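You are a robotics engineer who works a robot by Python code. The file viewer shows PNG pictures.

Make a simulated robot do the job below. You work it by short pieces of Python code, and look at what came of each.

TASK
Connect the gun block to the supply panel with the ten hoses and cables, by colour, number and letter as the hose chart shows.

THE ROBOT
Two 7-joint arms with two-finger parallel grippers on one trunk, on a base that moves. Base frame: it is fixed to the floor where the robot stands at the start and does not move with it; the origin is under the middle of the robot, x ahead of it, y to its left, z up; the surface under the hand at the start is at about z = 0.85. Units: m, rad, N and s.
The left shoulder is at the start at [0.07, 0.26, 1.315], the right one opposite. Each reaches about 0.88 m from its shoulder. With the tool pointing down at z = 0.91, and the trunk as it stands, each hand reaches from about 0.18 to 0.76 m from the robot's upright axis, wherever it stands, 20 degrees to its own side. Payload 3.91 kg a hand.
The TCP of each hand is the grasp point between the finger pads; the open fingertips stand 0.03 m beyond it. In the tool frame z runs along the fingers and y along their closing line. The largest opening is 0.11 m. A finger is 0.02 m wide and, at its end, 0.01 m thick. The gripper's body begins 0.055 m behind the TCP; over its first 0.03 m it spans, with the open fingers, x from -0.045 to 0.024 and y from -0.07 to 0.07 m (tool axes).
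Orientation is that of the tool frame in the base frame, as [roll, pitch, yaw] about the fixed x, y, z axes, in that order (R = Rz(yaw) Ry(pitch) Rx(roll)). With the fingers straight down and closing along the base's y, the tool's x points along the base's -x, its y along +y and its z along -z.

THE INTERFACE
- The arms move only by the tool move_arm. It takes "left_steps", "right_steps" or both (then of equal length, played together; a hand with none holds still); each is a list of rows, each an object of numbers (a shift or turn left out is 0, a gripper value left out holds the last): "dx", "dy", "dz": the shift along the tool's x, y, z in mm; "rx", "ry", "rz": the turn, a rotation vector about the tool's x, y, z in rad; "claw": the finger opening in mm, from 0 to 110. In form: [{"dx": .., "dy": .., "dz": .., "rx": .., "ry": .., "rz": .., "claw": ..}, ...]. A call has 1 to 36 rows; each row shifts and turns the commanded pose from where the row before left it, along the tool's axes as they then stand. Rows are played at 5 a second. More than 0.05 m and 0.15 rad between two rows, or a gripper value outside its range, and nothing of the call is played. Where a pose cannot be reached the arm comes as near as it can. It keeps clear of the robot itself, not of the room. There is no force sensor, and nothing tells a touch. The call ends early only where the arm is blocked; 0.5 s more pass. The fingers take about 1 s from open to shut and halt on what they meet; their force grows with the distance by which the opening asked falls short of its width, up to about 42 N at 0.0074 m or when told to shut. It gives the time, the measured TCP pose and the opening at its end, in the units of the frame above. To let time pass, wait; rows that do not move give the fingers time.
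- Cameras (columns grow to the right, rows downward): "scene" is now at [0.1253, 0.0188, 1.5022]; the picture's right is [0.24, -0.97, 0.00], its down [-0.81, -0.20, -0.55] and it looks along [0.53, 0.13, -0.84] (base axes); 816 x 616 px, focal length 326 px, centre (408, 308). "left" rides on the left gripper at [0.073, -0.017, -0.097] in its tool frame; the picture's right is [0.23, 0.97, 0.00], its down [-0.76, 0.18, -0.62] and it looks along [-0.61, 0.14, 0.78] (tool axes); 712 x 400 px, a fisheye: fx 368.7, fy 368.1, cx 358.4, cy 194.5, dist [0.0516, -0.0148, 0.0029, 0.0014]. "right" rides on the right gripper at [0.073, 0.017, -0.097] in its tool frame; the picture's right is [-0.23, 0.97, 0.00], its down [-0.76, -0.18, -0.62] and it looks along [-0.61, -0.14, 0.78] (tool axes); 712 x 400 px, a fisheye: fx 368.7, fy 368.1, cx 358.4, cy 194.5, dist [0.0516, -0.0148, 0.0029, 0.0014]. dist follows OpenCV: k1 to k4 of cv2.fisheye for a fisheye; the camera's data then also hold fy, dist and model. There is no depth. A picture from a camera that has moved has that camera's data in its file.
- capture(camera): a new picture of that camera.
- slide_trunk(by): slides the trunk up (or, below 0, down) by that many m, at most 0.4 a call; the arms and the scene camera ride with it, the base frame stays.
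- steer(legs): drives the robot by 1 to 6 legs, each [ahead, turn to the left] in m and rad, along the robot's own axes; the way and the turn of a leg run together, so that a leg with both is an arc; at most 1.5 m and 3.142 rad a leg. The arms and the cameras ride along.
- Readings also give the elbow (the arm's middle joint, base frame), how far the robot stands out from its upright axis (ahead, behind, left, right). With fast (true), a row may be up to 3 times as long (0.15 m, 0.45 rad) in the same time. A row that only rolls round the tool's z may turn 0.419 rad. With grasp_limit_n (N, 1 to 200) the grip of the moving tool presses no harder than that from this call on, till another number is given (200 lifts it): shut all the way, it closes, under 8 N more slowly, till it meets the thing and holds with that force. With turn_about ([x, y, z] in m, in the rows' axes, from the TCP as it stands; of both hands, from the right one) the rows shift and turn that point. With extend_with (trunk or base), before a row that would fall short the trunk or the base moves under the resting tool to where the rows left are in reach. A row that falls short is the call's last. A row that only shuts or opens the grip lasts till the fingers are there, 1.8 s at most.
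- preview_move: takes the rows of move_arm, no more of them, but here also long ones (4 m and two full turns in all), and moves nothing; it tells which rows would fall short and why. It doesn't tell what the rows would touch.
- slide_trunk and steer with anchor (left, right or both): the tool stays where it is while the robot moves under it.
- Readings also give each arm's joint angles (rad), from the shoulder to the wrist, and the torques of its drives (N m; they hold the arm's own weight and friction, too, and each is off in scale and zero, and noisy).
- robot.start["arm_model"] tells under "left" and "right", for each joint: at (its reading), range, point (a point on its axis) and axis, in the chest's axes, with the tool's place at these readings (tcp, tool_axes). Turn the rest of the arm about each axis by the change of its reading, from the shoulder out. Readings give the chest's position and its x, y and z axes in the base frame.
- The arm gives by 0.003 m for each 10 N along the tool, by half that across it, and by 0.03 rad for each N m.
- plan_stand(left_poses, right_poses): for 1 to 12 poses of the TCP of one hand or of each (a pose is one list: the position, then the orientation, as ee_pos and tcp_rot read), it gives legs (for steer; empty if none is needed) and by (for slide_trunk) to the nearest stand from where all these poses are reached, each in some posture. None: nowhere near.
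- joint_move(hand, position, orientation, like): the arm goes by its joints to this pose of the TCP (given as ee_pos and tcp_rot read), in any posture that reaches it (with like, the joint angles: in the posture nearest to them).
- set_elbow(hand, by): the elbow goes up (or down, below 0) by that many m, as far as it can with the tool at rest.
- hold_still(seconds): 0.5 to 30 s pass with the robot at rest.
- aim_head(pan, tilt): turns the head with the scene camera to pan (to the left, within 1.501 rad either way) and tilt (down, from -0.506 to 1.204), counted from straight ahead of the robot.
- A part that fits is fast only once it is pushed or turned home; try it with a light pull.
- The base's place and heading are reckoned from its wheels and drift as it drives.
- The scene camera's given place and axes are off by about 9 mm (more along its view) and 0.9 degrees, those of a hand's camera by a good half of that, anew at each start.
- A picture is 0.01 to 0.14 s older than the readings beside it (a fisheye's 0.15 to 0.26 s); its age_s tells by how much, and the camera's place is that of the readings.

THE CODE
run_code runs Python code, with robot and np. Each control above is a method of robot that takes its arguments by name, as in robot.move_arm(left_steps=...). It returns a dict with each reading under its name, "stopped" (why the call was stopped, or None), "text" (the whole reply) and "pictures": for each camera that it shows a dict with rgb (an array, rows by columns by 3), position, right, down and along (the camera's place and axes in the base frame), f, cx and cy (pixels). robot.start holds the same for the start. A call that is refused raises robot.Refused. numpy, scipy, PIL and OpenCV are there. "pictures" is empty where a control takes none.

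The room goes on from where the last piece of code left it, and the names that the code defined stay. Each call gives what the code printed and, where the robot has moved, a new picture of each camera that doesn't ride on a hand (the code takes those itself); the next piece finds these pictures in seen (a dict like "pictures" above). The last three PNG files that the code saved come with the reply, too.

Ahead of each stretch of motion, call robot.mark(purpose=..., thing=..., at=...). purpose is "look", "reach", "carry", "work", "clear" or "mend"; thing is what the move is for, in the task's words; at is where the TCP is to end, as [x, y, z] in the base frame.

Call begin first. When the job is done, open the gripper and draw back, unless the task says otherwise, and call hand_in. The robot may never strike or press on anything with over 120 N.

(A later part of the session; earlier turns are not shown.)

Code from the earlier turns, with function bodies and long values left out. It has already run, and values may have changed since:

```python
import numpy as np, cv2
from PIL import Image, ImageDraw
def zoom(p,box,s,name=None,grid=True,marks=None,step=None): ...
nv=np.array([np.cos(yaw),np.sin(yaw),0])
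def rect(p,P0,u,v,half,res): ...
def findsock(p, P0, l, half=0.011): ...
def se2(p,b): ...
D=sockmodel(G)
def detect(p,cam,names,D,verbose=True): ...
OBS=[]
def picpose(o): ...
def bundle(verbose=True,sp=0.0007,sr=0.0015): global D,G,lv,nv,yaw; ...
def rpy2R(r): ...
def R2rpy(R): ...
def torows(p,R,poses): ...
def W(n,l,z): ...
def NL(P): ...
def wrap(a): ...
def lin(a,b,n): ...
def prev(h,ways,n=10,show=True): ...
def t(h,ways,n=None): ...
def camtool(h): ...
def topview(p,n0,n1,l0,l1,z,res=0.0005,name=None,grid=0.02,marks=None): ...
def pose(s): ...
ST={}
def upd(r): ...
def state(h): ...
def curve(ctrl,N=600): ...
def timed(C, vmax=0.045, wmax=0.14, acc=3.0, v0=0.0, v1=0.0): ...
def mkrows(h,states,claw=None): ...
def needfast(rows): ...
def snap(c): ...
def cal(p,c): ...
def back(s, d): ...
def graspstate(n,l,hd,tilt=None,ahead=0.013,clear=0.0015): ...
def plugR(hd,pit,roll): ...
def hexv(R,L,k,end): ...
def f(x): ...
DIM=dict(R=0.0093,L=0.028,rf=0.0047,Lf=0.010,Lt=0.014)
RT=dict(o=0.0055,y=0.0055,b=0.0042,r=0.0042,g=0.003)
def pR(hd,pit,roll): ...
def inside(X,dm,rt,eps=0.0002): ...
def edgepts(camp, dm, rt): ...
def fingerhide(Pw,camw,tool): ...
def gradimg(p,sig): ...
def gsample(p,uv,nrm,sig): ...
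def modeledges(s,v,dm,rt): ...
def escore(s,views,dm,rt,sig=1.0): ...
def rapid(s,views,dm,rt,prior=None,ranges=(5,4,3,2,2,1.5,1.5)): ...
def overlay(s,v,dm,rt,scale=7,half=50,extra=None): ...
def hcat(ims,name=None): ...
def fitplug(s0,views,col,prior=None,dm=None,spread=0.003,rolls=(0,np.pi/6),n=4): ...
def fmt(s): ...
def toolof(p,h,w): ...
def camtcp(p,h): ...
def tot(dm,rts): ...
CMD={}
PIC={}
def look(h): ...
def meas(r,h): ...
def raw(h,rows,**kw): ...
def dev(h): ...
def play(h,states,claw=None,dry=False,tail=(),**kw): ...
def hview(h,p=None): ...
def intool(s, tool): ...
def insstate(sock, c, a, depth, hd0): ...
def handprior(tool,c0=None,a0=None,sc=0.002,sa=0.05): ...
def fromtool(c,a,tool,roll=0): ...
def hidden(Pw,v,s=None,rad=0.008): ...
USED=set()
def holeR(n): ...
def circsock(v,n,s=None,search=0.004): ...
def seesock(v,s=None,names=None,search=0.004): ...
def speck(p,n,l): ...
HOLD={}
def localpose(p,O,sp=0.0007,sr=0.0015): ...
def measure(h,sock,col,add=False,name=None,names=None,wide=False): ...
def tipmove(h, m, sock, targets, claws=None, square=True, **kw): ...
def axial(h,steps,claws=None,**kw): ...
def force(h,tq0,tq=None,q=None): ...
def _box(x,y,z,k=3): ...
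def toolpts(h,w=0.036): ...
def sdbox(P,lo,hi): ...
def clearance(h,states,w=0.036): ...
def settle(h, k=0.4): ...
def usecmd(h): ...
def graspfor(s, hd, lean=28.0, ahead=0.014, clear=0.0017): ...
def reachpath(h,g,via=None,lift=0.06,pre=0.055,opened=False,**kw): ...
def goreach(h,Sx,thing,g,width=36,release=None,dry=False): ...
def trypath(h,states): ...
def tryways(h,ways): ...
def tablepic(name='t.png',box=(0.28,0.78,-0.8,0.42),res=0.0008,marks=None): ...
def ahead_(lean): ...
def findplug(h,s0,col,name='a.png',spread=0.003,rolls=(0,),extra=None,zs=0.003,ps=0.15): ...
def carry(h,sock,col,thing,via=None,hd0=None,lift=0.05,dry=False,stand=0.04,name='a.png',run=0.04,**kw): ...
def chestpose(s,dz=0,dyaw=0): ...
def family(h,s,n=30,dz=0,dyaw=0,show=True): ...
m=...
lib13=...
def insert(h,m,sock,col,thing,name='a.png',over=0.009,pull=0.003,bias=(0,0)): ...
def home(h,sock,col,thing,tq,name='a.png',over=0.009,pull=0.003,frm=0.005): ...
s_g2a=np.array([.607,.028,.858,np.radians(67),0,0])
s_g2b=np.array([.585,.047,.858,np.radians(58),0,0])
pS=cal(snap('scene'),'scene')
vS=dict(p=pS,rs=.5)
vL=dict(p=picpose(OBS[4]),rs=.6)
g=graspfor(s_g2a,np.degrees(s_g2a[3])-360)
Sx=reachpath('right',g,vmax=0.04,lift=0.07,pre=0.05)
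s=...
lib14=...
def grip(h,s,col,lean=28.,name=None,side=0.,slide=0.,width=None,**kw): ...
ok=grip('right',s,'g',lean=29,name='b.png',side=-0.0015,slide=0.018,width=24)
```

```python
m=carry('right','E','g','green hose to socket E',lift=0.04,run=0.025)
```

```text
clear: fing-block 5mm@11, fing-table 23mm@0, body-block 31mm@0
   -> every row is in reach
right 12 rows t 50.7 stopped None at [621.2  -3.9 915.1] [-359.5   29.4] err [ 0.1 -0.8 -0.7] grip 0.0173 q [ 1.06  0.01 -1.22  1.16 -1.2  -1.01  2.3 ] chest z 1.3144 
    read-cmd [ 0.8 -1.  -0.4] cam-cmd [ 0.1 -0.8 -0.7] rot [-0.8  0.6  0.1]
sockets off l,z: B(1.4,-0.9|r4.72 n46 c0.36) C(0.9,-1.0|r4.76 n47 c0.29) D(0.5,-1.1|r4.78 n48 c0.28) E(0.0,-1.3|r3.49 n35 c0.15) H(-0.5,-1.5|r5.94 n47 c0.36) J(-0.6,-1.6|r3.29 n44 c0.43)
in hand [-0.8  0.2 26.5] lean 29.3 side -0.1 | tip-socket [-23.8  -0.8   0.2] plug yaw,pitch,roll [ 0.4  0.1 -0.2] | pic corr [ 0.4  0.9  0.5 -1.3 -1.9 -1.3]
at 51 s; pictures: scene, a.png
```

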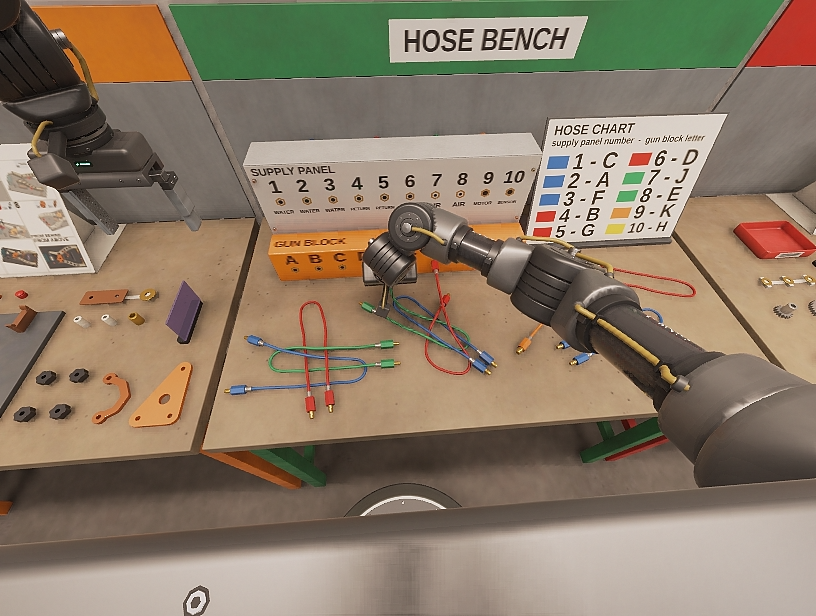

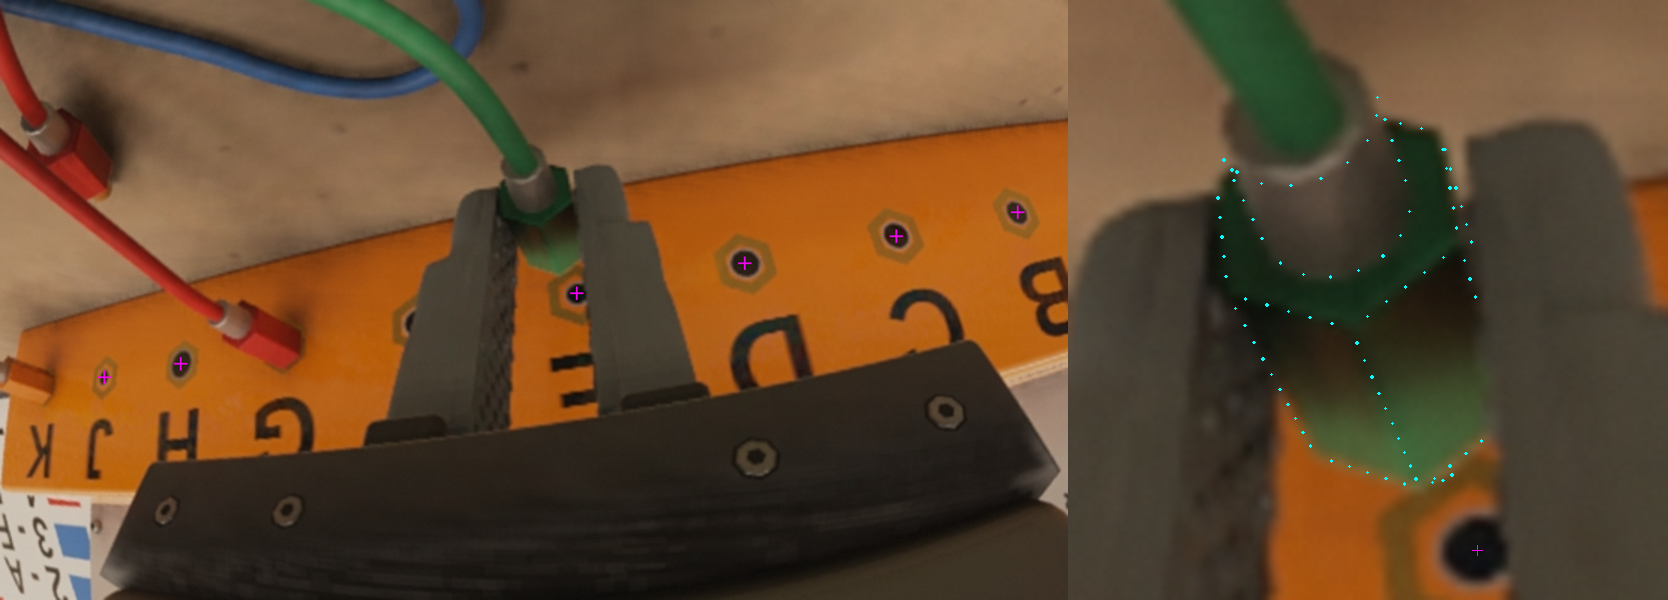

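```python
ok,m3=insert('right',m,'E','g','green hose plug',bias=(0.0002,0.0005),pull=0.0035)
```

```text
t 52.3 stopped None read-cmd [-1.6 -0.8 -1.6] cam-cmd [-0.  -0.  -1.5] rot [ 4.4  4.  -0.2] tq [17.06, -3.18, 5.63, 6.3, 1.55, -0.69, -0.06]
sockets off l,z: C(-1.1,-1.5|r4.68 n48 c0.27) D(-0.2,-1.6|r4.76 n48 c0.32) F(1.1,-1.6|r4.70 n36 c0.16) H(2.2,-1.6|r5.94 n47 c0.38) J(2.6,-1.7|r3.37 n42 c0.53)
in hand [-1.1  0.1 26.8] lean 28.8 side 0.0 | tip-socket [2.8 0.4 1. ] plug yaw,pitch,roll [ 0.1  0.2 -0.1] | pic corr [-0.4  1.5 -2.4 -0.5  0.9 -0.1]
  entered: force [ 4.2  2.  -0.3]
t 53.6 stopped None read-cmd [-8.  -0.2 -0.8] cam-cmd [-7.6  0.6 -0.6] rot [ 2.7 14.4 -3.4] tq [21.96, -1.22, 7.18, 4.77, 3.74, -2.46, -0.07] grip 0.0173
sockets off l,z: C(1.5,-1.4|r4.80 n48 c0.31) D(1.3,-1.3|r4.83 n48 c0.34) F(1.3,-1.2|r4.75 n48 c0.21) H(1.5,-1.1|r5.98 n47 c0.41) J?(1.6,-1.1|r3.44 n39 c0.57)
in hand [-0.8  0.2 26.4] lean 28.9 side 0.0 | tip-socket [14.3  0.1  0.6] plug yaw,pitch,roll [ 0.2 -0.4 -0.2] | pic corr [-1.   1.3 -0.2 -0.6 -0.8  0.9]
  pressed: force [17.8  0.8  0.6]
t 54.5 stopped None read-cmd [ 4.1 -0.1 -1.2] cam-cmd [ 3.7 -0.4 -1.1] rot [ 3.1 -0.1  0.8] tq [15.74, -3.77, 4.49, 7.76, 0.16, 0.04, 0.04] grip 0.0173
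sockets off l,z: C(0.9,-2.0|r4.82 n48 c0.34) D(0.6,-1.9|r4.85 n48 c0.35) F(-0.2,-1.8|r4.77 n48 c0.22) H(-1.1,-1.8|r6.03 n45 c0.41) J?(-1.7,-1.8|r3.49 n35 c0.57)
in hand [-0.9  0.1 26.5] lean 28.8 side -0.0 | tip-socket [14.4  0.1  0.7] plug yaw,pitch,roll [0.  0.6 0.2] | pic corr [-0.   1.6  0.3 -0.6  0.5  0.7]
  pulled: force [-5.8  0.6  3. ]
HOLDS
at 55 s; pictures: scene, a.png
```

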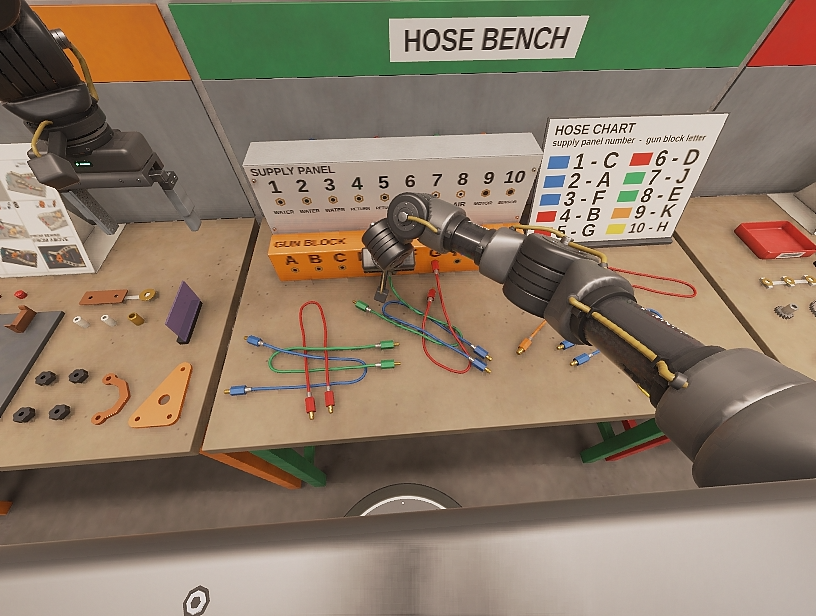

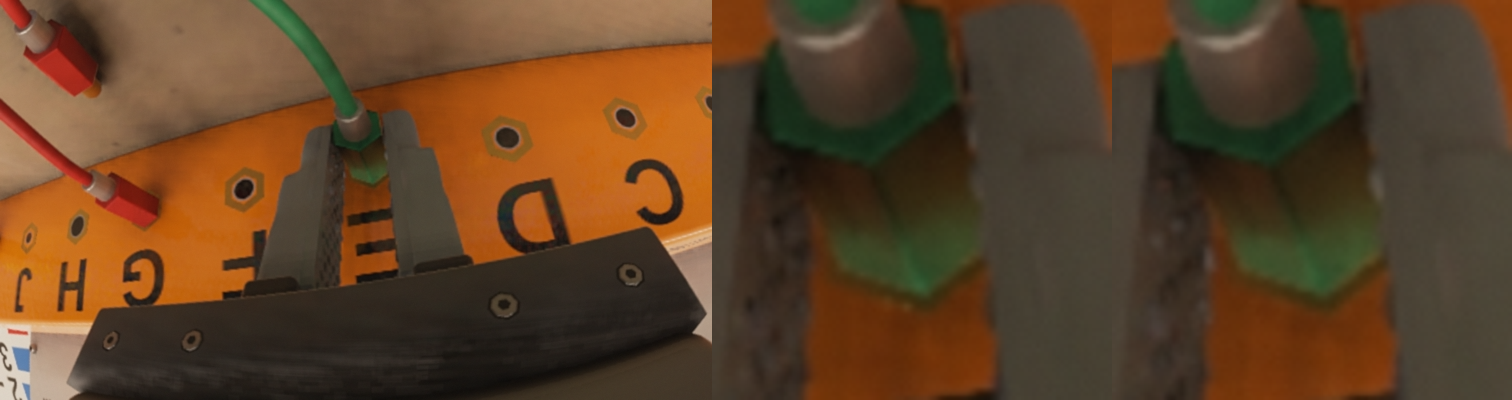

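```python
bundle(verbose=3)
pS=tablepic('a.png',box=(0.28,0.72,-0.35,0.40),res=0.0005)
vS=dict(p=pS,rs=.5); vh=hview('right')
sc,s_r2a,C=fitplug([.60,-.105,.86,np.radians(-20),-0.2,0],[vh,vS],'r',spread=0.008,rolls=(0,)); print(fmt(s_r2a),sc)
hcat([overlay(s_r2a,vh,DIM,RT['r'],5,60),overlay(s_r2a,vS,DIM,RT['r'],15,20)],'b.png')
```

```text
G [ 411.5  688.   227.9  892.4   57.9   70.    -0.  1040.2] 
 sd [1.5 0.6 1.  0.5 0.1 0.4 0.1 0.5]
scene [ -4.2   2.6  -1.  -12.4   1.7 -11.1] sd [1.6 2.4 1.  3.2 1.9 1.6]
left [-5.1 -3.8 -4.2 -0.2 -0.6 -7.6] sd [0.3 0.5 0.5 2.5 1.5 1.4]
right [-0.8  0.2  5.3 -0.  -5.2  2.3] sd [0.3 0.3 0.4 1.8 1.4 1. ]
stands {0: array([ 0.9, -0.9,  1. ])}
right 3 rms px 0.1 d [-0.6 -0.9 -0.7  0.5  0.  -1. ]
right 5 rms px 0.09 d [-0.   0.7  0.4 -0.7  0.1 -0.8]
right 6 rms px 0.07 d [ 0.2  0.3  0.2 -0.5 -0.7 -0.5]
[ 605.8 -102.9  861.7] [-25.3 -17.5   2.4] 7.149567189574489
at 55 s; pictures: a.png, b.png
```

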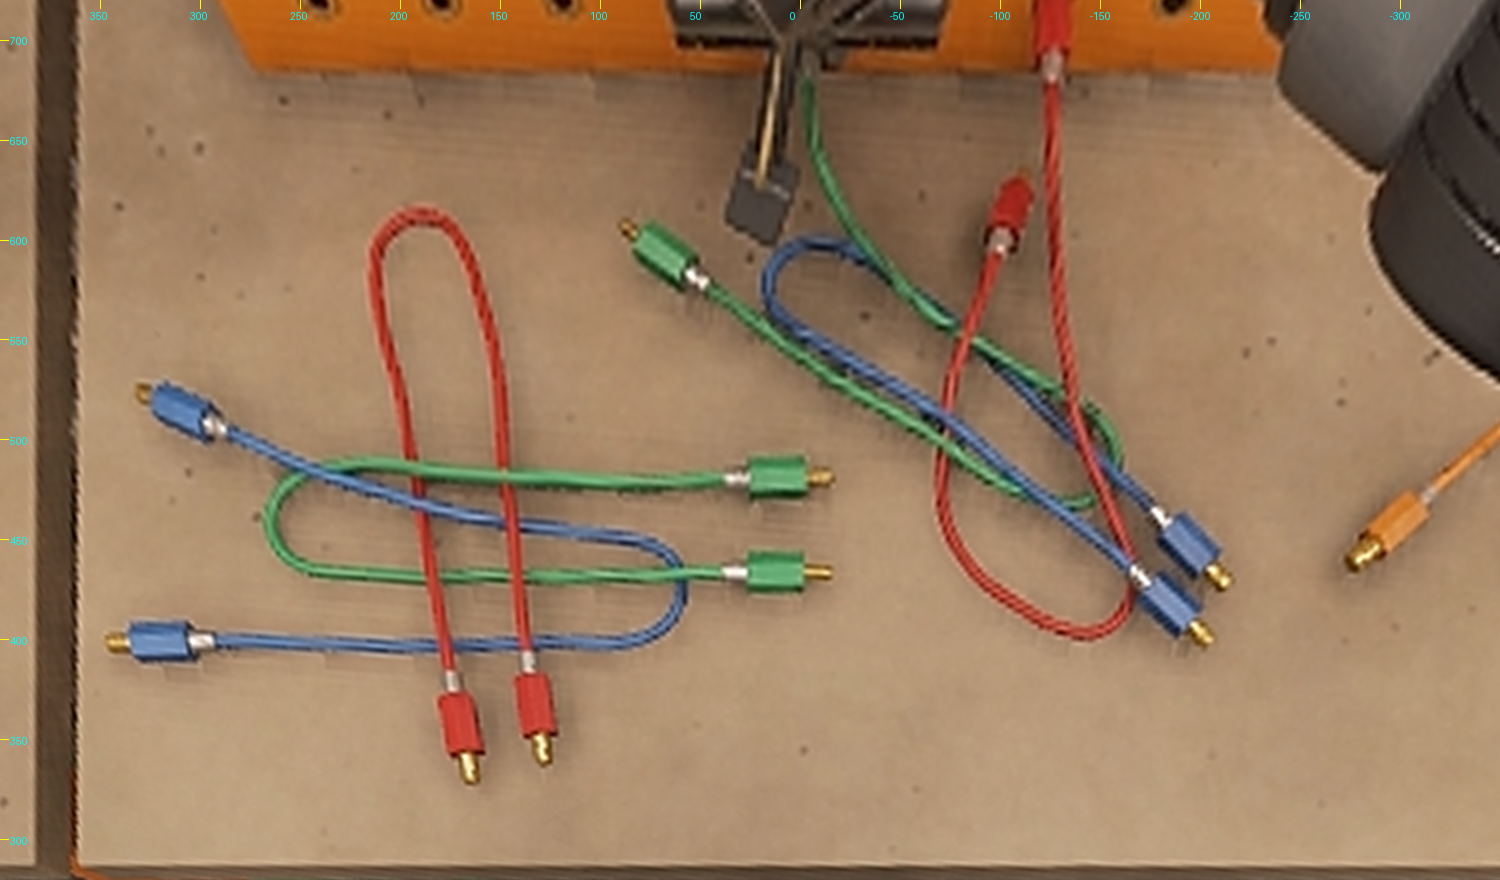

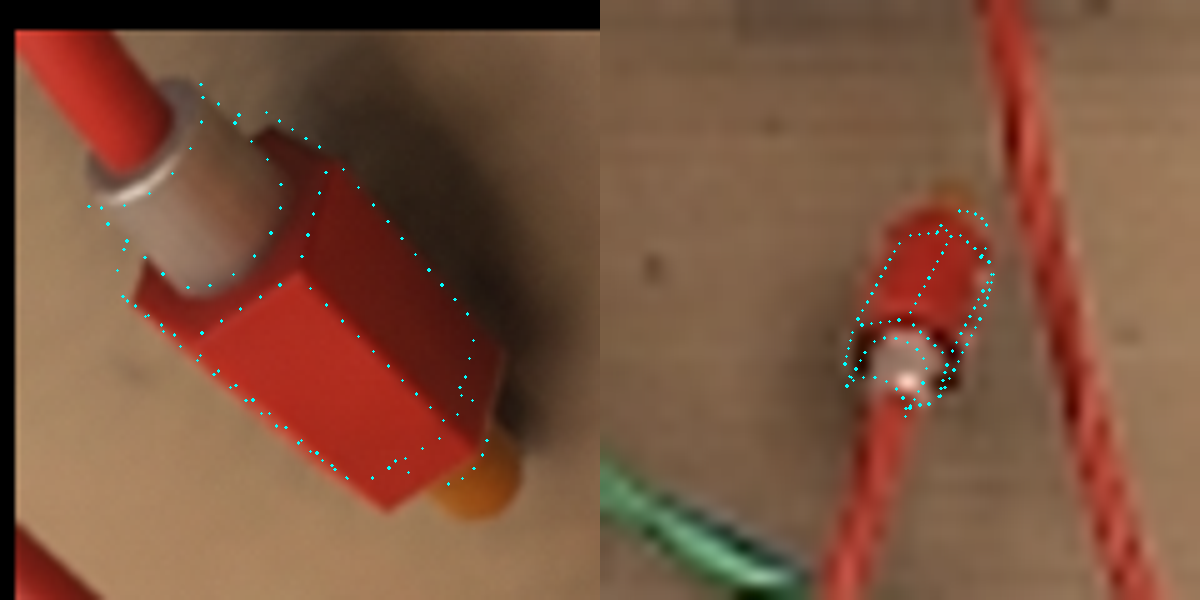

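```python
for tl in (28,35):
  for dz in (0,0.1):
    print(tl,dz); family('right',np.array([0.481,0.026,0.883,-450,tl]),dz=dz,n=24)
family('right',np.array([0.595,-0.097,0.885,-380,19]));
family('left',np.array([0.595,-0.097,0.885,-20,17]));
family('left',np.array([0.733,-0.003,1.064,0,32]));
```

```text
28 0
right [   0.481    0.026    0.883 -450.      28.   ] 0
28 0.1
right [   0.481    0.026    0.883 -450.      28.   ] 7
     [ 0.61 -0.38 -1.03  0.68  0.37 -1.74  2.15]
     [ 0.61 -0.38 -1.03  0.68  0.37 -1.74  2.15]
     [ 0.61 -0.38 -1.03  0.68  0.37 -1.74  2.15]
     [ 0.61 -0.38 -1.03  0.68  0.37 -1.74  2.15]
     [ 0.61 -0.38 -1.02  0.68  0.37 -1.74  2.15]
     [ 0.61 -0.38 -1.02  0.68  0.37 -1.74  2.15]
     [ 0.61 -0.38 -1.02  0.68  0.37 -1.74  2.15]
35 0
right [   0.481    0.026    0.883 -450.      35.   ] 0
35 0.1
right [   0.481    0.026    0.883 -450.      35.   ] 0
right [   0.595   -0.097    0.885 -380.      19.   ] 13
     [ 1.65 -0.13 -2.55  1.38 -0.72 -0.08 -2.79]
     [ 1.23  0.13 -1.6   1.22 -1.32 -0.62  2.96]
     [ 1.2   0.13 -1.52  1.21 -1.36 -0.67  2.92]
     [ 1.18  0.13 -1.48  1.2  -1.37 -0.7   2.9 ]
     [ 0.53 -0.02 -0.64  1.43  0.23 -1.67  0.71]
     [ 0.59 -0.08 -0.31  1.3  -1.07 -1.68  1.72]
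     [ 0.61 -0.08 -0.3   1.27 -1.17 -1.67  1.8 ]
left [  0.595  -0.097   0.885 -20.     17.   ] 14
     [ 1.51 -0.38 -2.41  0.94 -0.72  0.11  2.76]
     [ 1.26 -0.26 -1.69  0.77 -1.08 -0.37  2.19]
     [ 1.14 -0.24 -1.35  0.74 -1.14 -0.65  1.96]
     [ 1.1  -0.24 -1.23  0.74 -1.14 -0.76  1.87]
     [ 0.61 -0.38 -0.59  1.03  0.3  -1.45  0.06]
     [ 0.61 -0.38 -0.59  1.03  0.33 -1.45  0.03]
     [ 0.64 -0.32 -0.58  1.05 -0.13 -1.46  0.45]
left [ 0.733 -0.003  1.064  0.    32.   ] 14
     [ 1.49 -0.1  -1.42  0.76 -1.2  -0.58  2.28]
     [ 1.18 -0.14 -0.63  0.84 -1.08 -1.28  1.66]
     [ 1.14 -0.15 -0.56  0.88 -1.   -1.35  1.55]
     [ 0.94 -0.24 -0.53  1.08  0.24 -1.53  0.34]
     [ 0.94 -0.24 -0.52  1.08  0.19 -1.53  0.39]
     [ 0.96 -0.33 -0.51  0.98  0.76 -1.46 -0.15]
     [ 0.98 -0.38 -0.45  0.92  0.91 -1.4  -0.33]
at 55 s; pictures: none, as the robot has not moved
```

```python
s_y1a=np.array([.557,-.458,.858,np.radians(21),0,0])
g=graspfor(s_y1a,21-360)
Sx=reachpath('right',g,vmax=0.046,lift=0.08,pre=0.05,via=[(0.54,-0.22,1.0,-350,28)])
ok=goreach('right',Sx,'yellow cable, first plug',g,width=34,release=34)
if ok: s=findplug('right',s_y1a,'y',spread=0.004)
```

```text
clear: fing-table 2mm@16, fing-plugE 8mm@0, fing-block 13mm@0
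17 rows t 58.9 stopped None read-cmd [-0.2 -0.4 -1.8] cam-cmd [ 0.5 -0.6 -0.5] rot [-0.7  2.3  4.9] q [ 1.2   1.22 -1.63  1.7  -0.68 -0.19  1.55] chest z 1.316
plug [ 548.7 -455.7  861. ] [21.9 -3.1 -0.6] score 3.7 moved [-8.3  2.3  3. ]
at 59 s; pictures: scene, a.png
```

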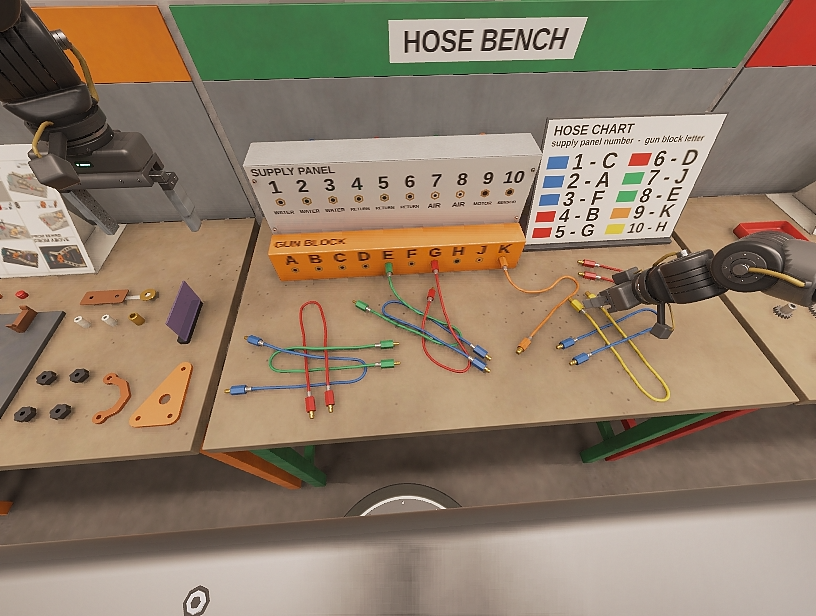

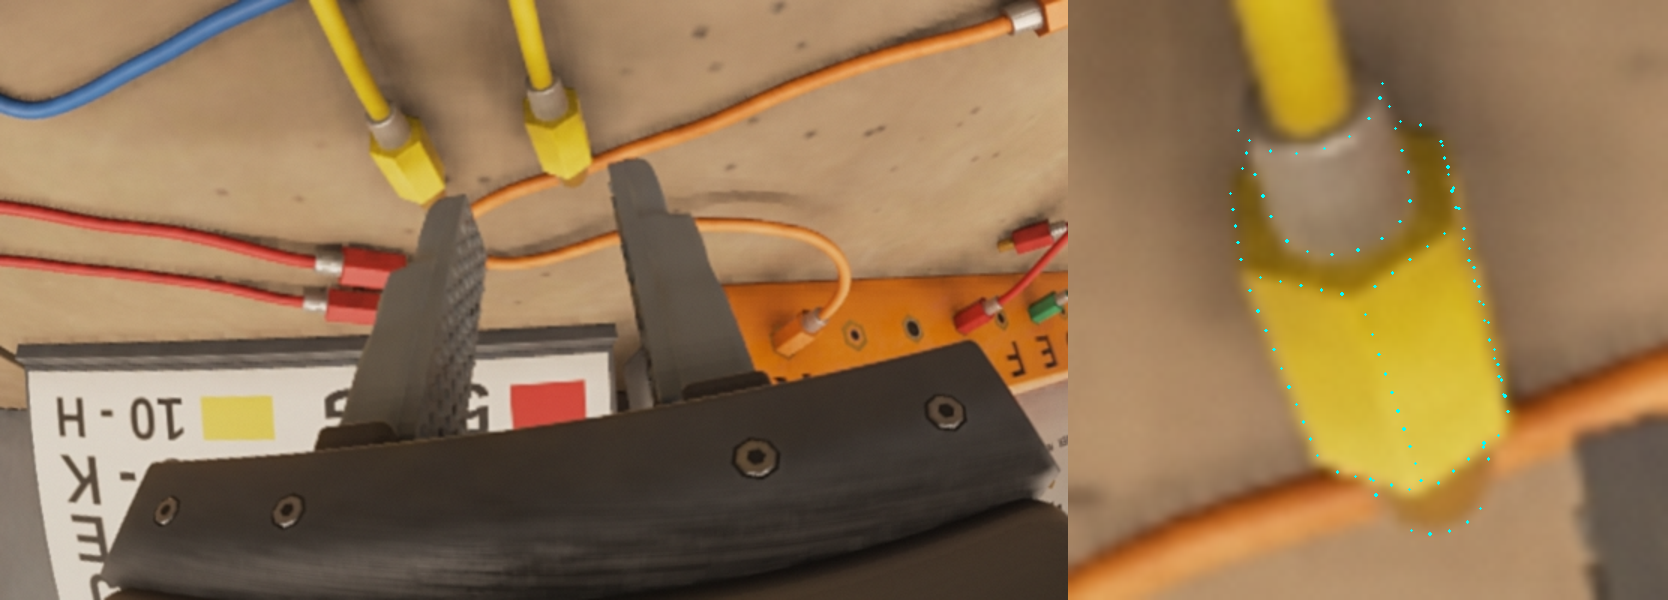

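```python
lib15=r'''
def restz(pit,col):
    a=abs(pit); body=0.0083*np.cos(a)+0.0138*np.sin(a)
    return 0.8497+(max(body,RT[col]*np.cos(a)+0.028*np.sin(a)) if pit<0 else body)
def findplug(h,s0,col,name='a.png',spread=0.003,rolls=(0,),extra=None,zs=0.0004,ps=0.15):
    v=hview(h); v['tool']=(v['tool'][0],v['tool'][1],v['tool'][2]+0.002)
    dz=v['tool'][0][2]-CMD[h][0][2]
    pr=lambda s:[(s[2]-dz-restz(s[4],col))/zs,(s[4]-s0[4])/ps]
    sc,s,C=fitplug(s0,[v]+(extra or []),col,pr,spread=spread,rolls=rolls)
    print('plug',fmt(s),'score %.1f'%sc,'moved',((s-np.array(s0))[:3]*1e3).round(1),'dz %.1f'%(dz*1e3))
    if name: hcat([zoom(PIC[h],(0,0,712,400),1,grid=False).resize((1068,600),Image.BICUBIC),overlay(s,v,DIM,RT[col],6,50)],name)
    return s
'''
open('lib15.py','w').write(lib15); exec(lib15)
s=findplug('right',s,'y',spread=0.001,name=None)
ok=grip('right',s,'y',lean=29,name='b.png')
if ok: m=carry('right','H','y','yellow cable to socket H',via=[(0.55,-0.27,0.95,-355,29)],lift=0.06,run=0.06)
```

```text
plug [ 551.2 -454.9  858.9] [22.2 -2.6  0.6] score 3.7 moved [ 2.5  0.8 -2.1] dz -0.0
right 6 rows t 60.9 stopped None at [ 538.2 -458.6  883.3] [-337.4   26.7] err [-0.6  1.3  0.6] grip 0.0174 q [ 1.13  1.12 -1.65  1.57 -0.62 -0.18  1.5 ] chest z 1.316 
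    read-cmd [-1.3  1.   0.7] cam-cmd [-0.3  1.   0.5] rot [-0.9 -3.6 -4.8]
in hand [-0.9  0.1 26.4] lean 30.4 roll 2.1 planned [-1.4  0.  27.3] score 3.3
clear: fing-block 5mm@11, fing-table 29mm@0, fing-plugG 30mm@11
   -> every row is in reach
right 12 rows t 63.7 stopped None at [ 620.8 -176.3  916.1] [-359.3   30.6] err [0.8 1.4 1.4] grip 0.0174 q [ 1.27  0.44 -1.65  1.54 -1.03 -0.71  2.47] chest z 1.3134 
    read-cmd [-0.3  0.7  0.3] cam-cmd [0.8 1.4 1.4] rot [ 2.1 -2.2 -5.4]
sockets off l,z: F(-0.1,1.7|r4.68 n48 c0.29) H(1.0,1.7|r5.99 n25 c0.29)
in hand [-0.3  0.2 25.6] lean 30.2 side -0.2 | tip-socket [-26.5   0.9   0.9] plug yaw,pitch,roll [0.5 0.3 0.6] | pic corr [-1.1 -1.2 -0.8  0.9 -0.3 -0.3]
at 64 s; pictures: scene, b.png, a.png
```

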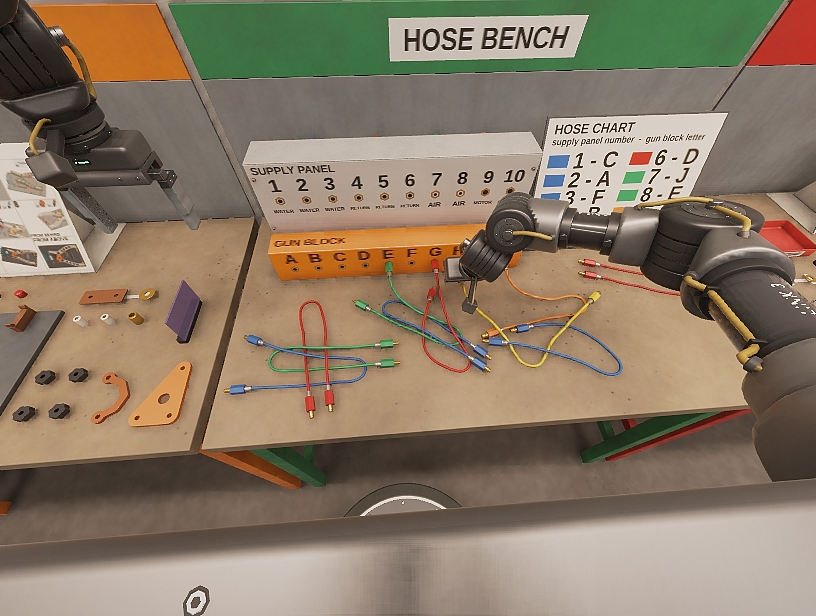

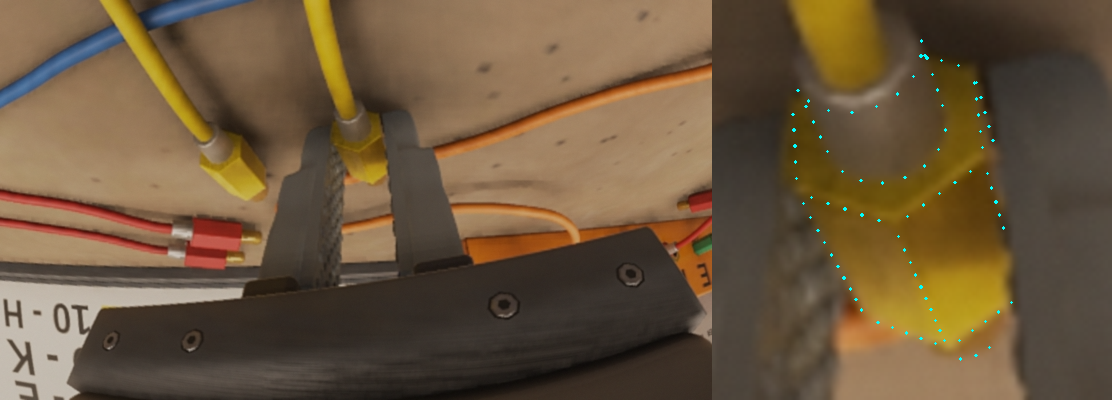

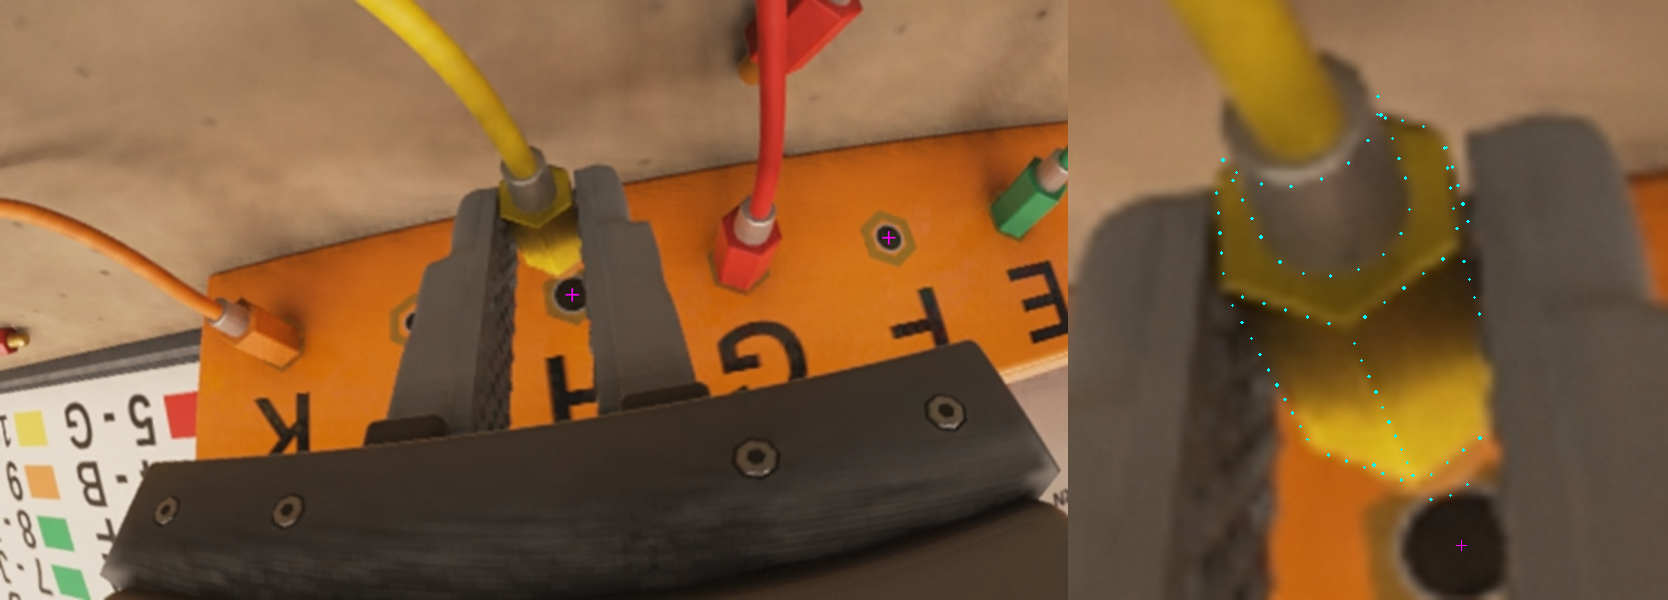

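```python
ok,m3=insert('right',m,'H','y','yellow cable plug',bias=(0.0002,0.0005),pull=0.0035)
pS=tablepic('b.png',box=(0.28,0.72,-0.7,0.15),res=0.0005)
```

```text
t 65.4 stopped None read-cmd [-1.3 -0.7 -0. ] cam-cmd [-2.2  0.7 -1.1] rot [-3.7  3.1 -1.7] tq [17.3, 1.0, 7.78, 0.28, 1.54, -1.41, -0.05]
sockets off l,z: F(0.5,-1.7|r4.77 n47 c0.30) H?(0.5,2.9|r6.20 n10 c0.67) J(0.7,-1.6|r3.52 n48 c0.23)
in hand [ 0.2  0.5 24.7] lean 29.9 side 0.1 | tip-socket [2.4 0.6 1.6] plug yaw,pitch,roll [0.3 0.1 2.4] | pic corr [-0.4  1.5 -0.7 -0.7 -0.2  0.5]
  entered: force [ 7.1 -0.  -3.3]
sockets off l,z: F(0.5,-1.7|r4.77 n47 c0.30) H?(0.5,2.9|r6.20 n10 c0.67) J(0.7,-1.6|r3.52 n48 c0.23)
in hand [ 0.2  0.5 24.7] lean 29.9 side 0.1 | tip-socket [2.4 0.6 1.6] plug yaw,pitch,roll [0.3 0.1 2.4] | pic corr [-0.4  1.5 -0.7 -0.7 -0.2  0.5]
NOT ENTERED
at 66 s; pictures: scene, a.png, b.png
```

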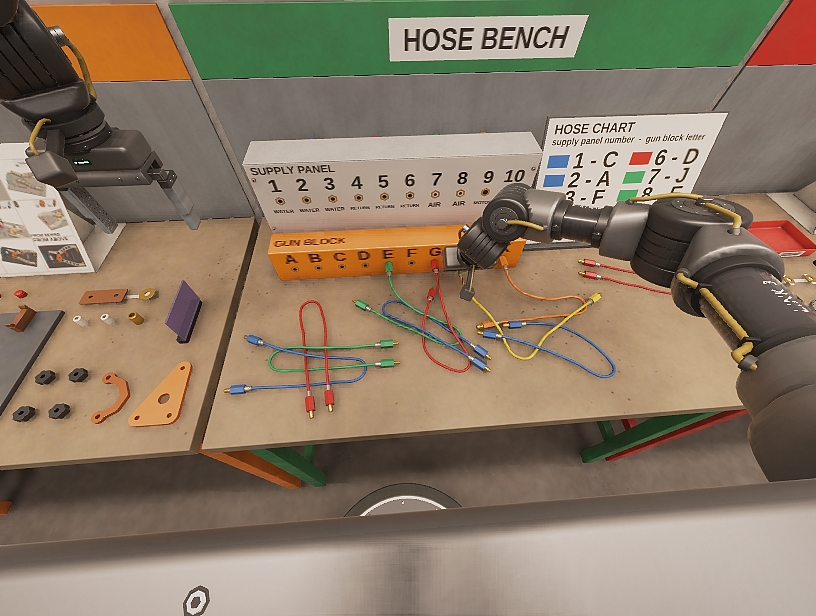

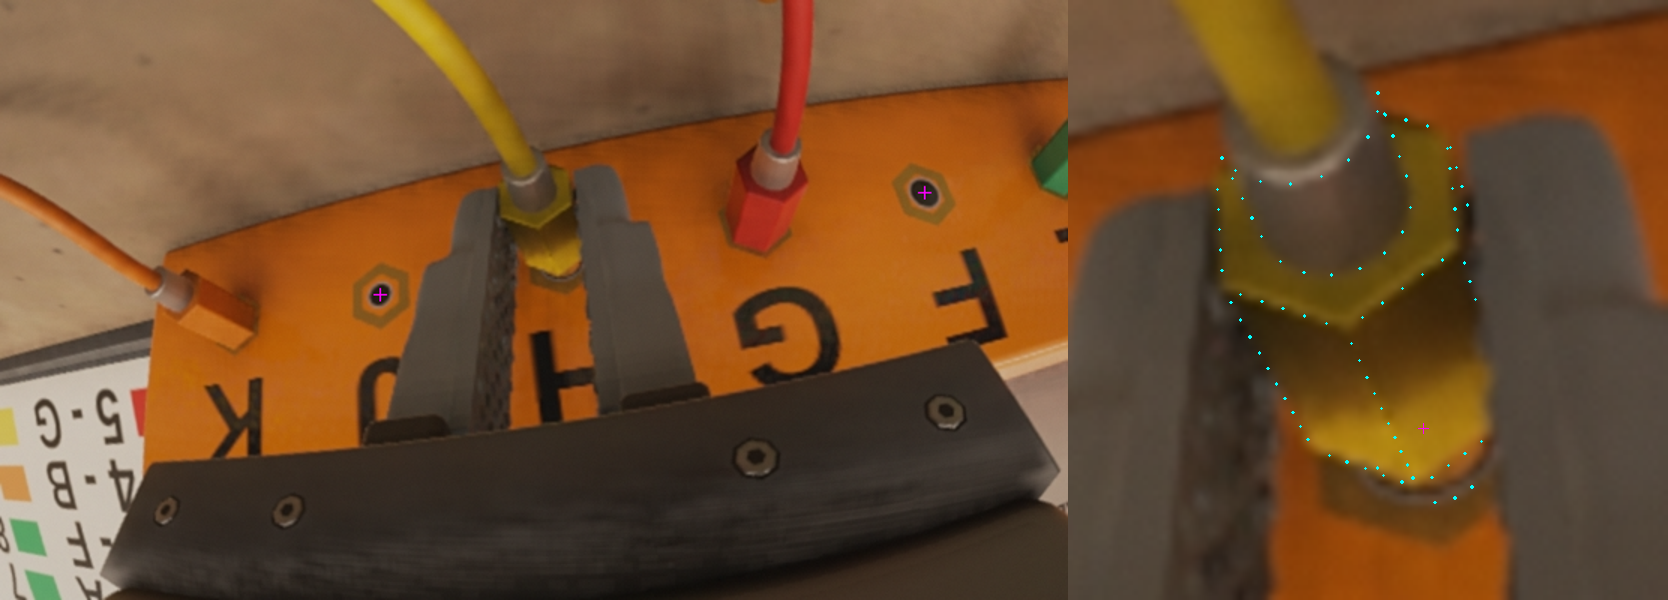

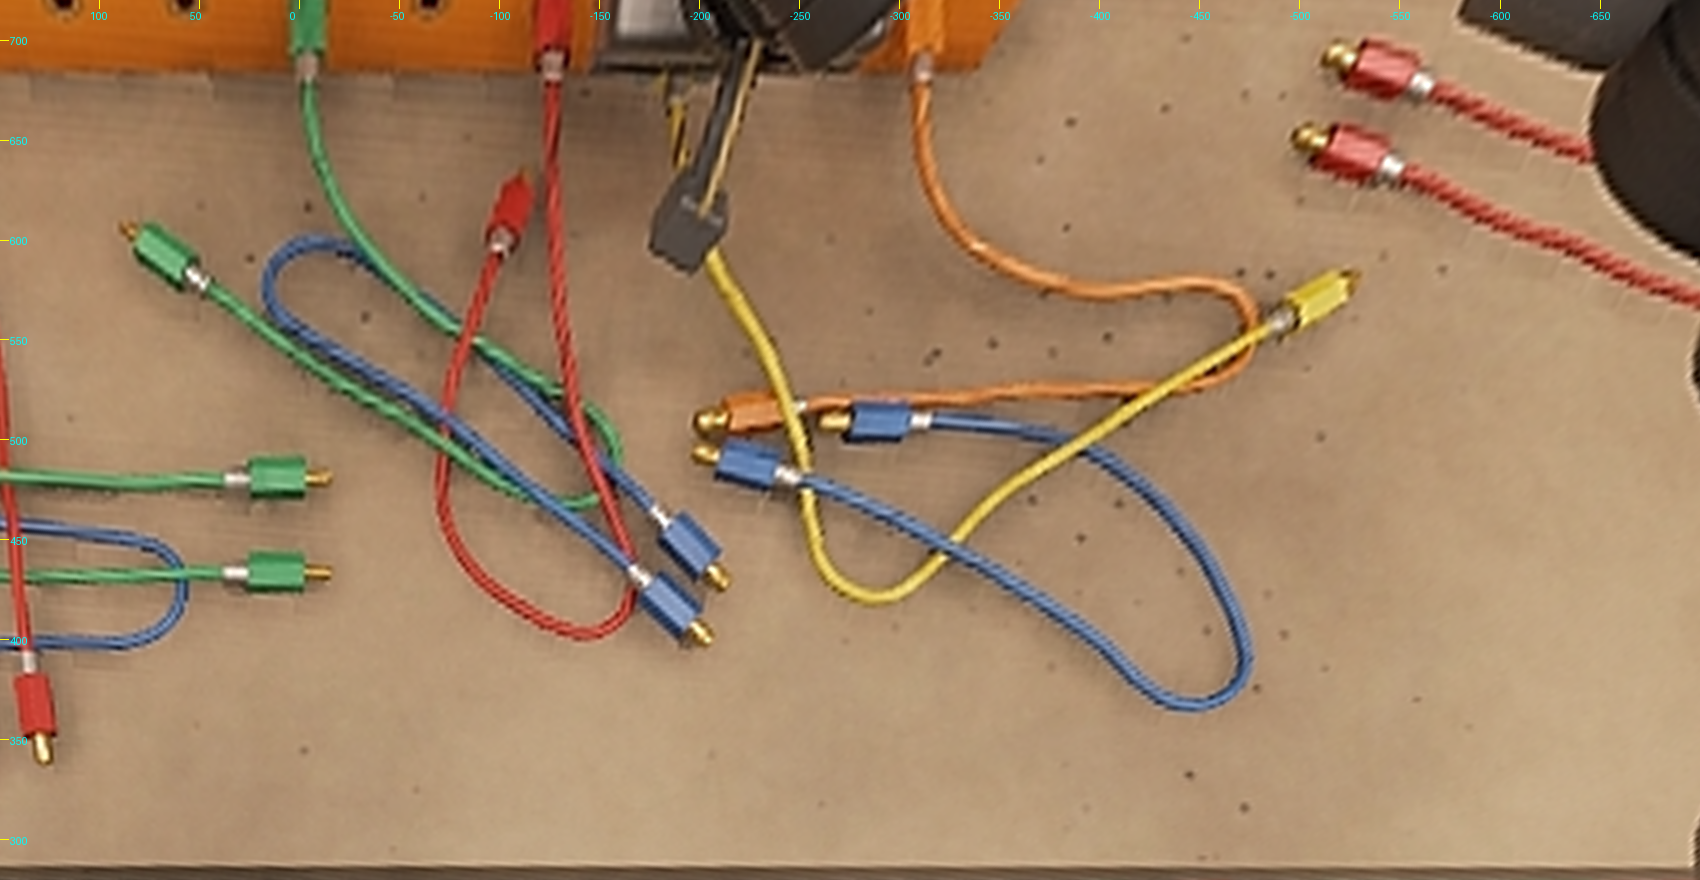

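```python
ok,m3=home('right','H','y','yellow cable plug',m['tq'],pull=0.0035)
```

```text
t 66.8 stopped None read-cmd [-8.9  0.5 -0.2] cam-cmd [-8.   0.8  0.3] rot [-2.8 15.5 -4.6] tq [21.98, 1.73, 10.72, -2.19, 4.23, -3.88, 0.04] grip 0.0174
sockets off l,z: F(-0.4,0.1|r4.75 n48 c0.29) J(1.4,0.1|r3.50 n48 c0.25)
in hand [ 0.   0.3 25.3] lean 30.6 side -0.2 | tip-socket [13.6  0.2  0.6] plug yaw,pitch,roll [ 0.1 -1.3  1.4] | pic corr [-0.8  0.2 -1.4 -0.  -0.4  0.2]
  pressed: force [24.4 -0.1 -4.6]
t 67.7 stopped None read-cmd [ 3.2  0.6 -0.5] cam-cmd [ 2.9 -0.1  0.5] rot [-1.6 -0.8  0.7] tq [16.37, -0.54, 7.23, 4.31, 1.21, -0.03, 0.02] grip 0.0174
sockets off l,z: F(-0.4,0.0|r4.76 n48 c0.32) J(-0.3,-0.0|r3.53 n48 c0.26)
in hand [ 0.3  0.3 24.8] lean 30.7 side -0.3 | tip-socket [13.1  0.2  1. ] plug yaw,pitch,roll [-0.2 -0.5  1.7] | pic corr [ 0.2 -0.  -0.2  0.   0.3 -0.2]
  pulled: force [-1.8  3.1  0.8]
CHECK
at 68 s; pictures: scene, a.png
```

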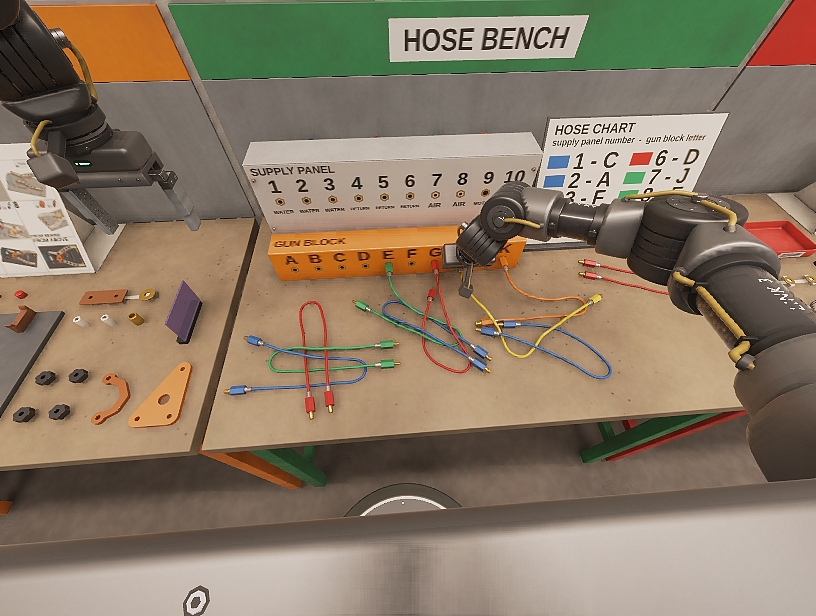

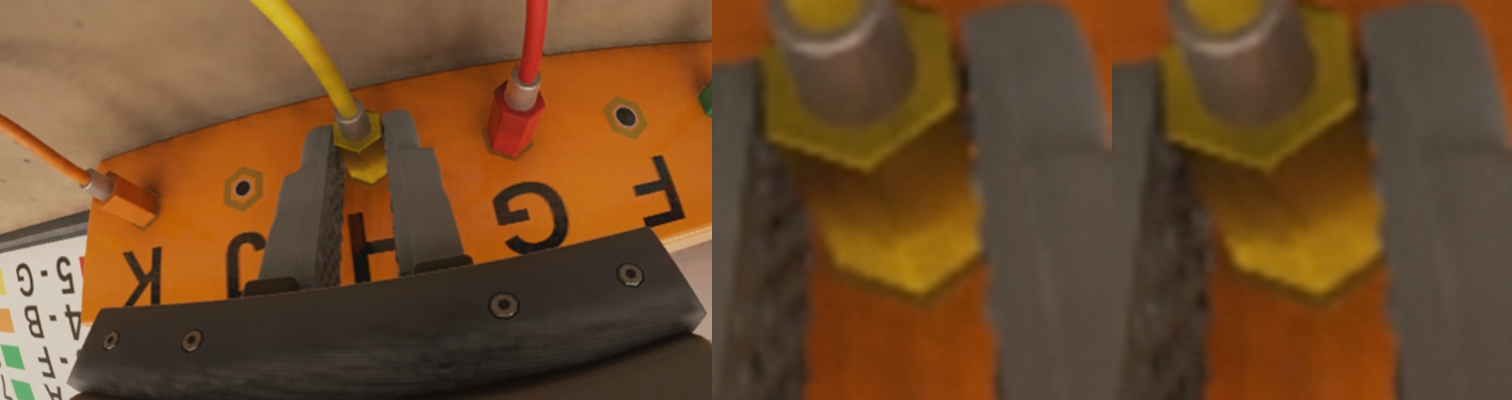

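```python
p2=PIC['right']; axial('right',[-0.002]); m3=measure('right','H','y'); print(force('right',m['tq']))
hcat([zoom(q,(320,110,420,210),4,grid=False) for q in(p2,PIC['right'])],'a.png')
```

```text
t 68.2 stopped None read-cmd [ 4.   1.  -0.7] cam-cmd [4.4 0.6 0. ] rot [-3.6 -3.2  2.6] tq [15.47, 0.42, 6.87, 4.27, 0.17, 0.52, -0.03] grip 0.0174
sockets off l,z: F(0.6,-0.4|r4.80 n48 c0.32) J(0.3,-0.7|r3.52 n48 c0.24)
in hand [ 0.3  0.4 24.8] lean 30.5 side -0.2 | tip-socket [13.1  0.3  1.1] plug yaw,pitch,roll [-0.1 -0.2  1.8] | pic corr [-0.3  0.5  0.1 -0.5 -0.2 -1. ]
[-7.8  1.5  2.8]
at 68 s; pictures: scene, a.png
```

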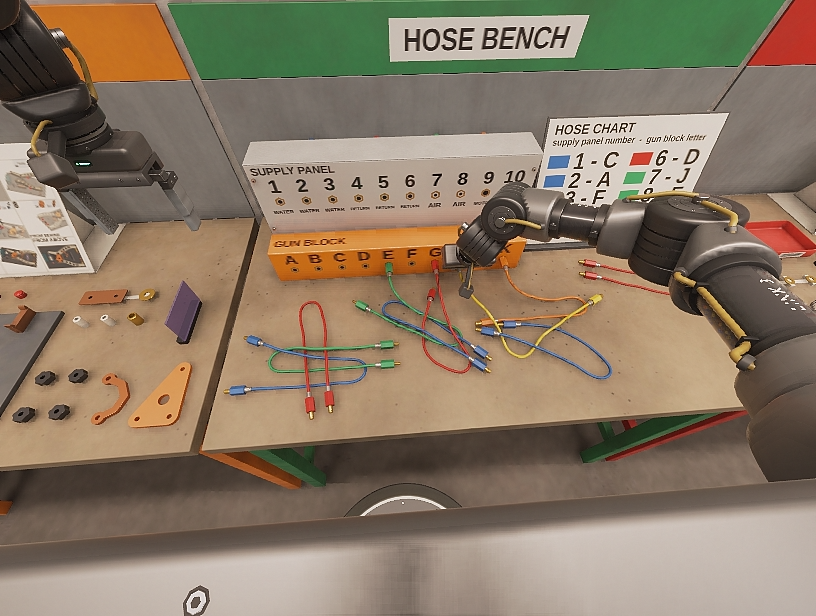

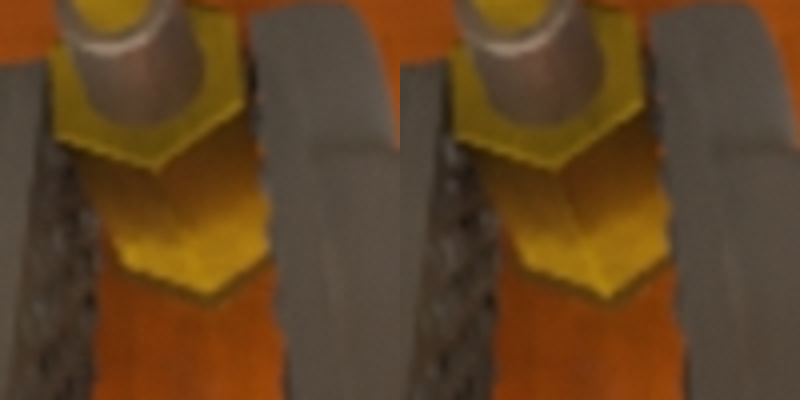

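```python
USED.add('H')
s_r2a=np.array([.609,-.102,.863,np.radians(-22),np.radians(-15),0])
pS=cal(snap('scene'),'scene'); vS=dict(p=pS,rs=.5)
s1,_=rapid(s_r2a,[vS],DIM,RT['r'],lambda s:[(s[2]-restz(s[4],'r'))/.001,(s[4]+.27)/.05,s[5]/.1]); print(fmt(s1))
g=graspfor(s1,np.degrees(s1[3])-360,lean=34,ahead=ahead_(34)); print(g)
usecmd('right'); s0=state('right'); a=back(s0,0.07); b=back(g,0.055)
T5=insstate(D['5'],np.array([-.001,0,.027]),np.array([-np.cos(.59),0,np.sin(.59)]),0,-360); print(T5)
for tl in (None,36):
    mid=(a+b)/2; mid[2]+=0.01
    if tl: mid[4]=tl; mid[3]=-378
    Sx=timed(curve([s0,a,mid,b]),vmax=0.028,wmax=0.11)
    goreach('right',Sx,'',g,width=26,release=26,dry=True)
    trypath('right',list(Sx)+[g]+lin(g,back(T5,0.0)-[0.06,0,0,0,0],6)+[T5])
```

```text
[ 609.  -103.3  861.3] [-24.1 -15.3   1.7]
[   0.5994   -0.099     0.8875 -384.0991   18.7192]
[   0.7283   -0.0038    1.0621 -360.       33.8045]
clear: fing-plugH 4mm@1, fing-table 6mm@9, fing-block 12mm@0
10 rows every row is in reach
   -> every row is in reach
clear: fing-plugH 4mm@0, fing-table 6mm@10, fing-block 12mm@0
11 rows every row is in reach
   -> every row is in reach
at 68 s; pictures: scene
```

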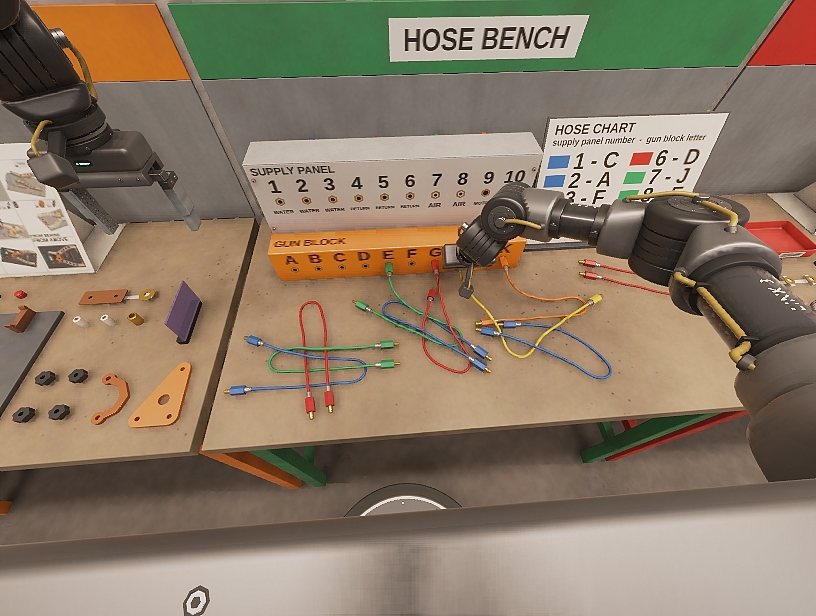

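```python
mid=(a+b)/2; mid[2]+=0.012; mid[4]=30; mid[3]=-375
Sx=timed(curve([s0,a,mid,b]),vmax=0.028,wmax=0.11)
ok=goreach('right',Sx,'red hose, second plug',g,width=26,release=26)
if ok: s=findplug('right',s1,'r',spread=0.002,zs=0.0015)
```

```text
clear: fing-plugH 4mm@0, fing-table 6mm@10, fing-block 11mm@0
11 rows t 73.6 stopped None read-cmd [-0.5 -0.4  0.8] cam-cmd [-1.5  0.1 -0. ] rot [ 1.6 -2.   0.8] q [ 0.54 -0.08 -0.46  1.55 -0.27 -1.86  1.12] chest z 1.3157
plug [ 606.5 -102.9  859.7] [-19.3 -13.4   1.1] score 3.6 moved [-2.5  0.4 -1.6] dz -0.2
at 74 s; pictures: scene, a.png
```

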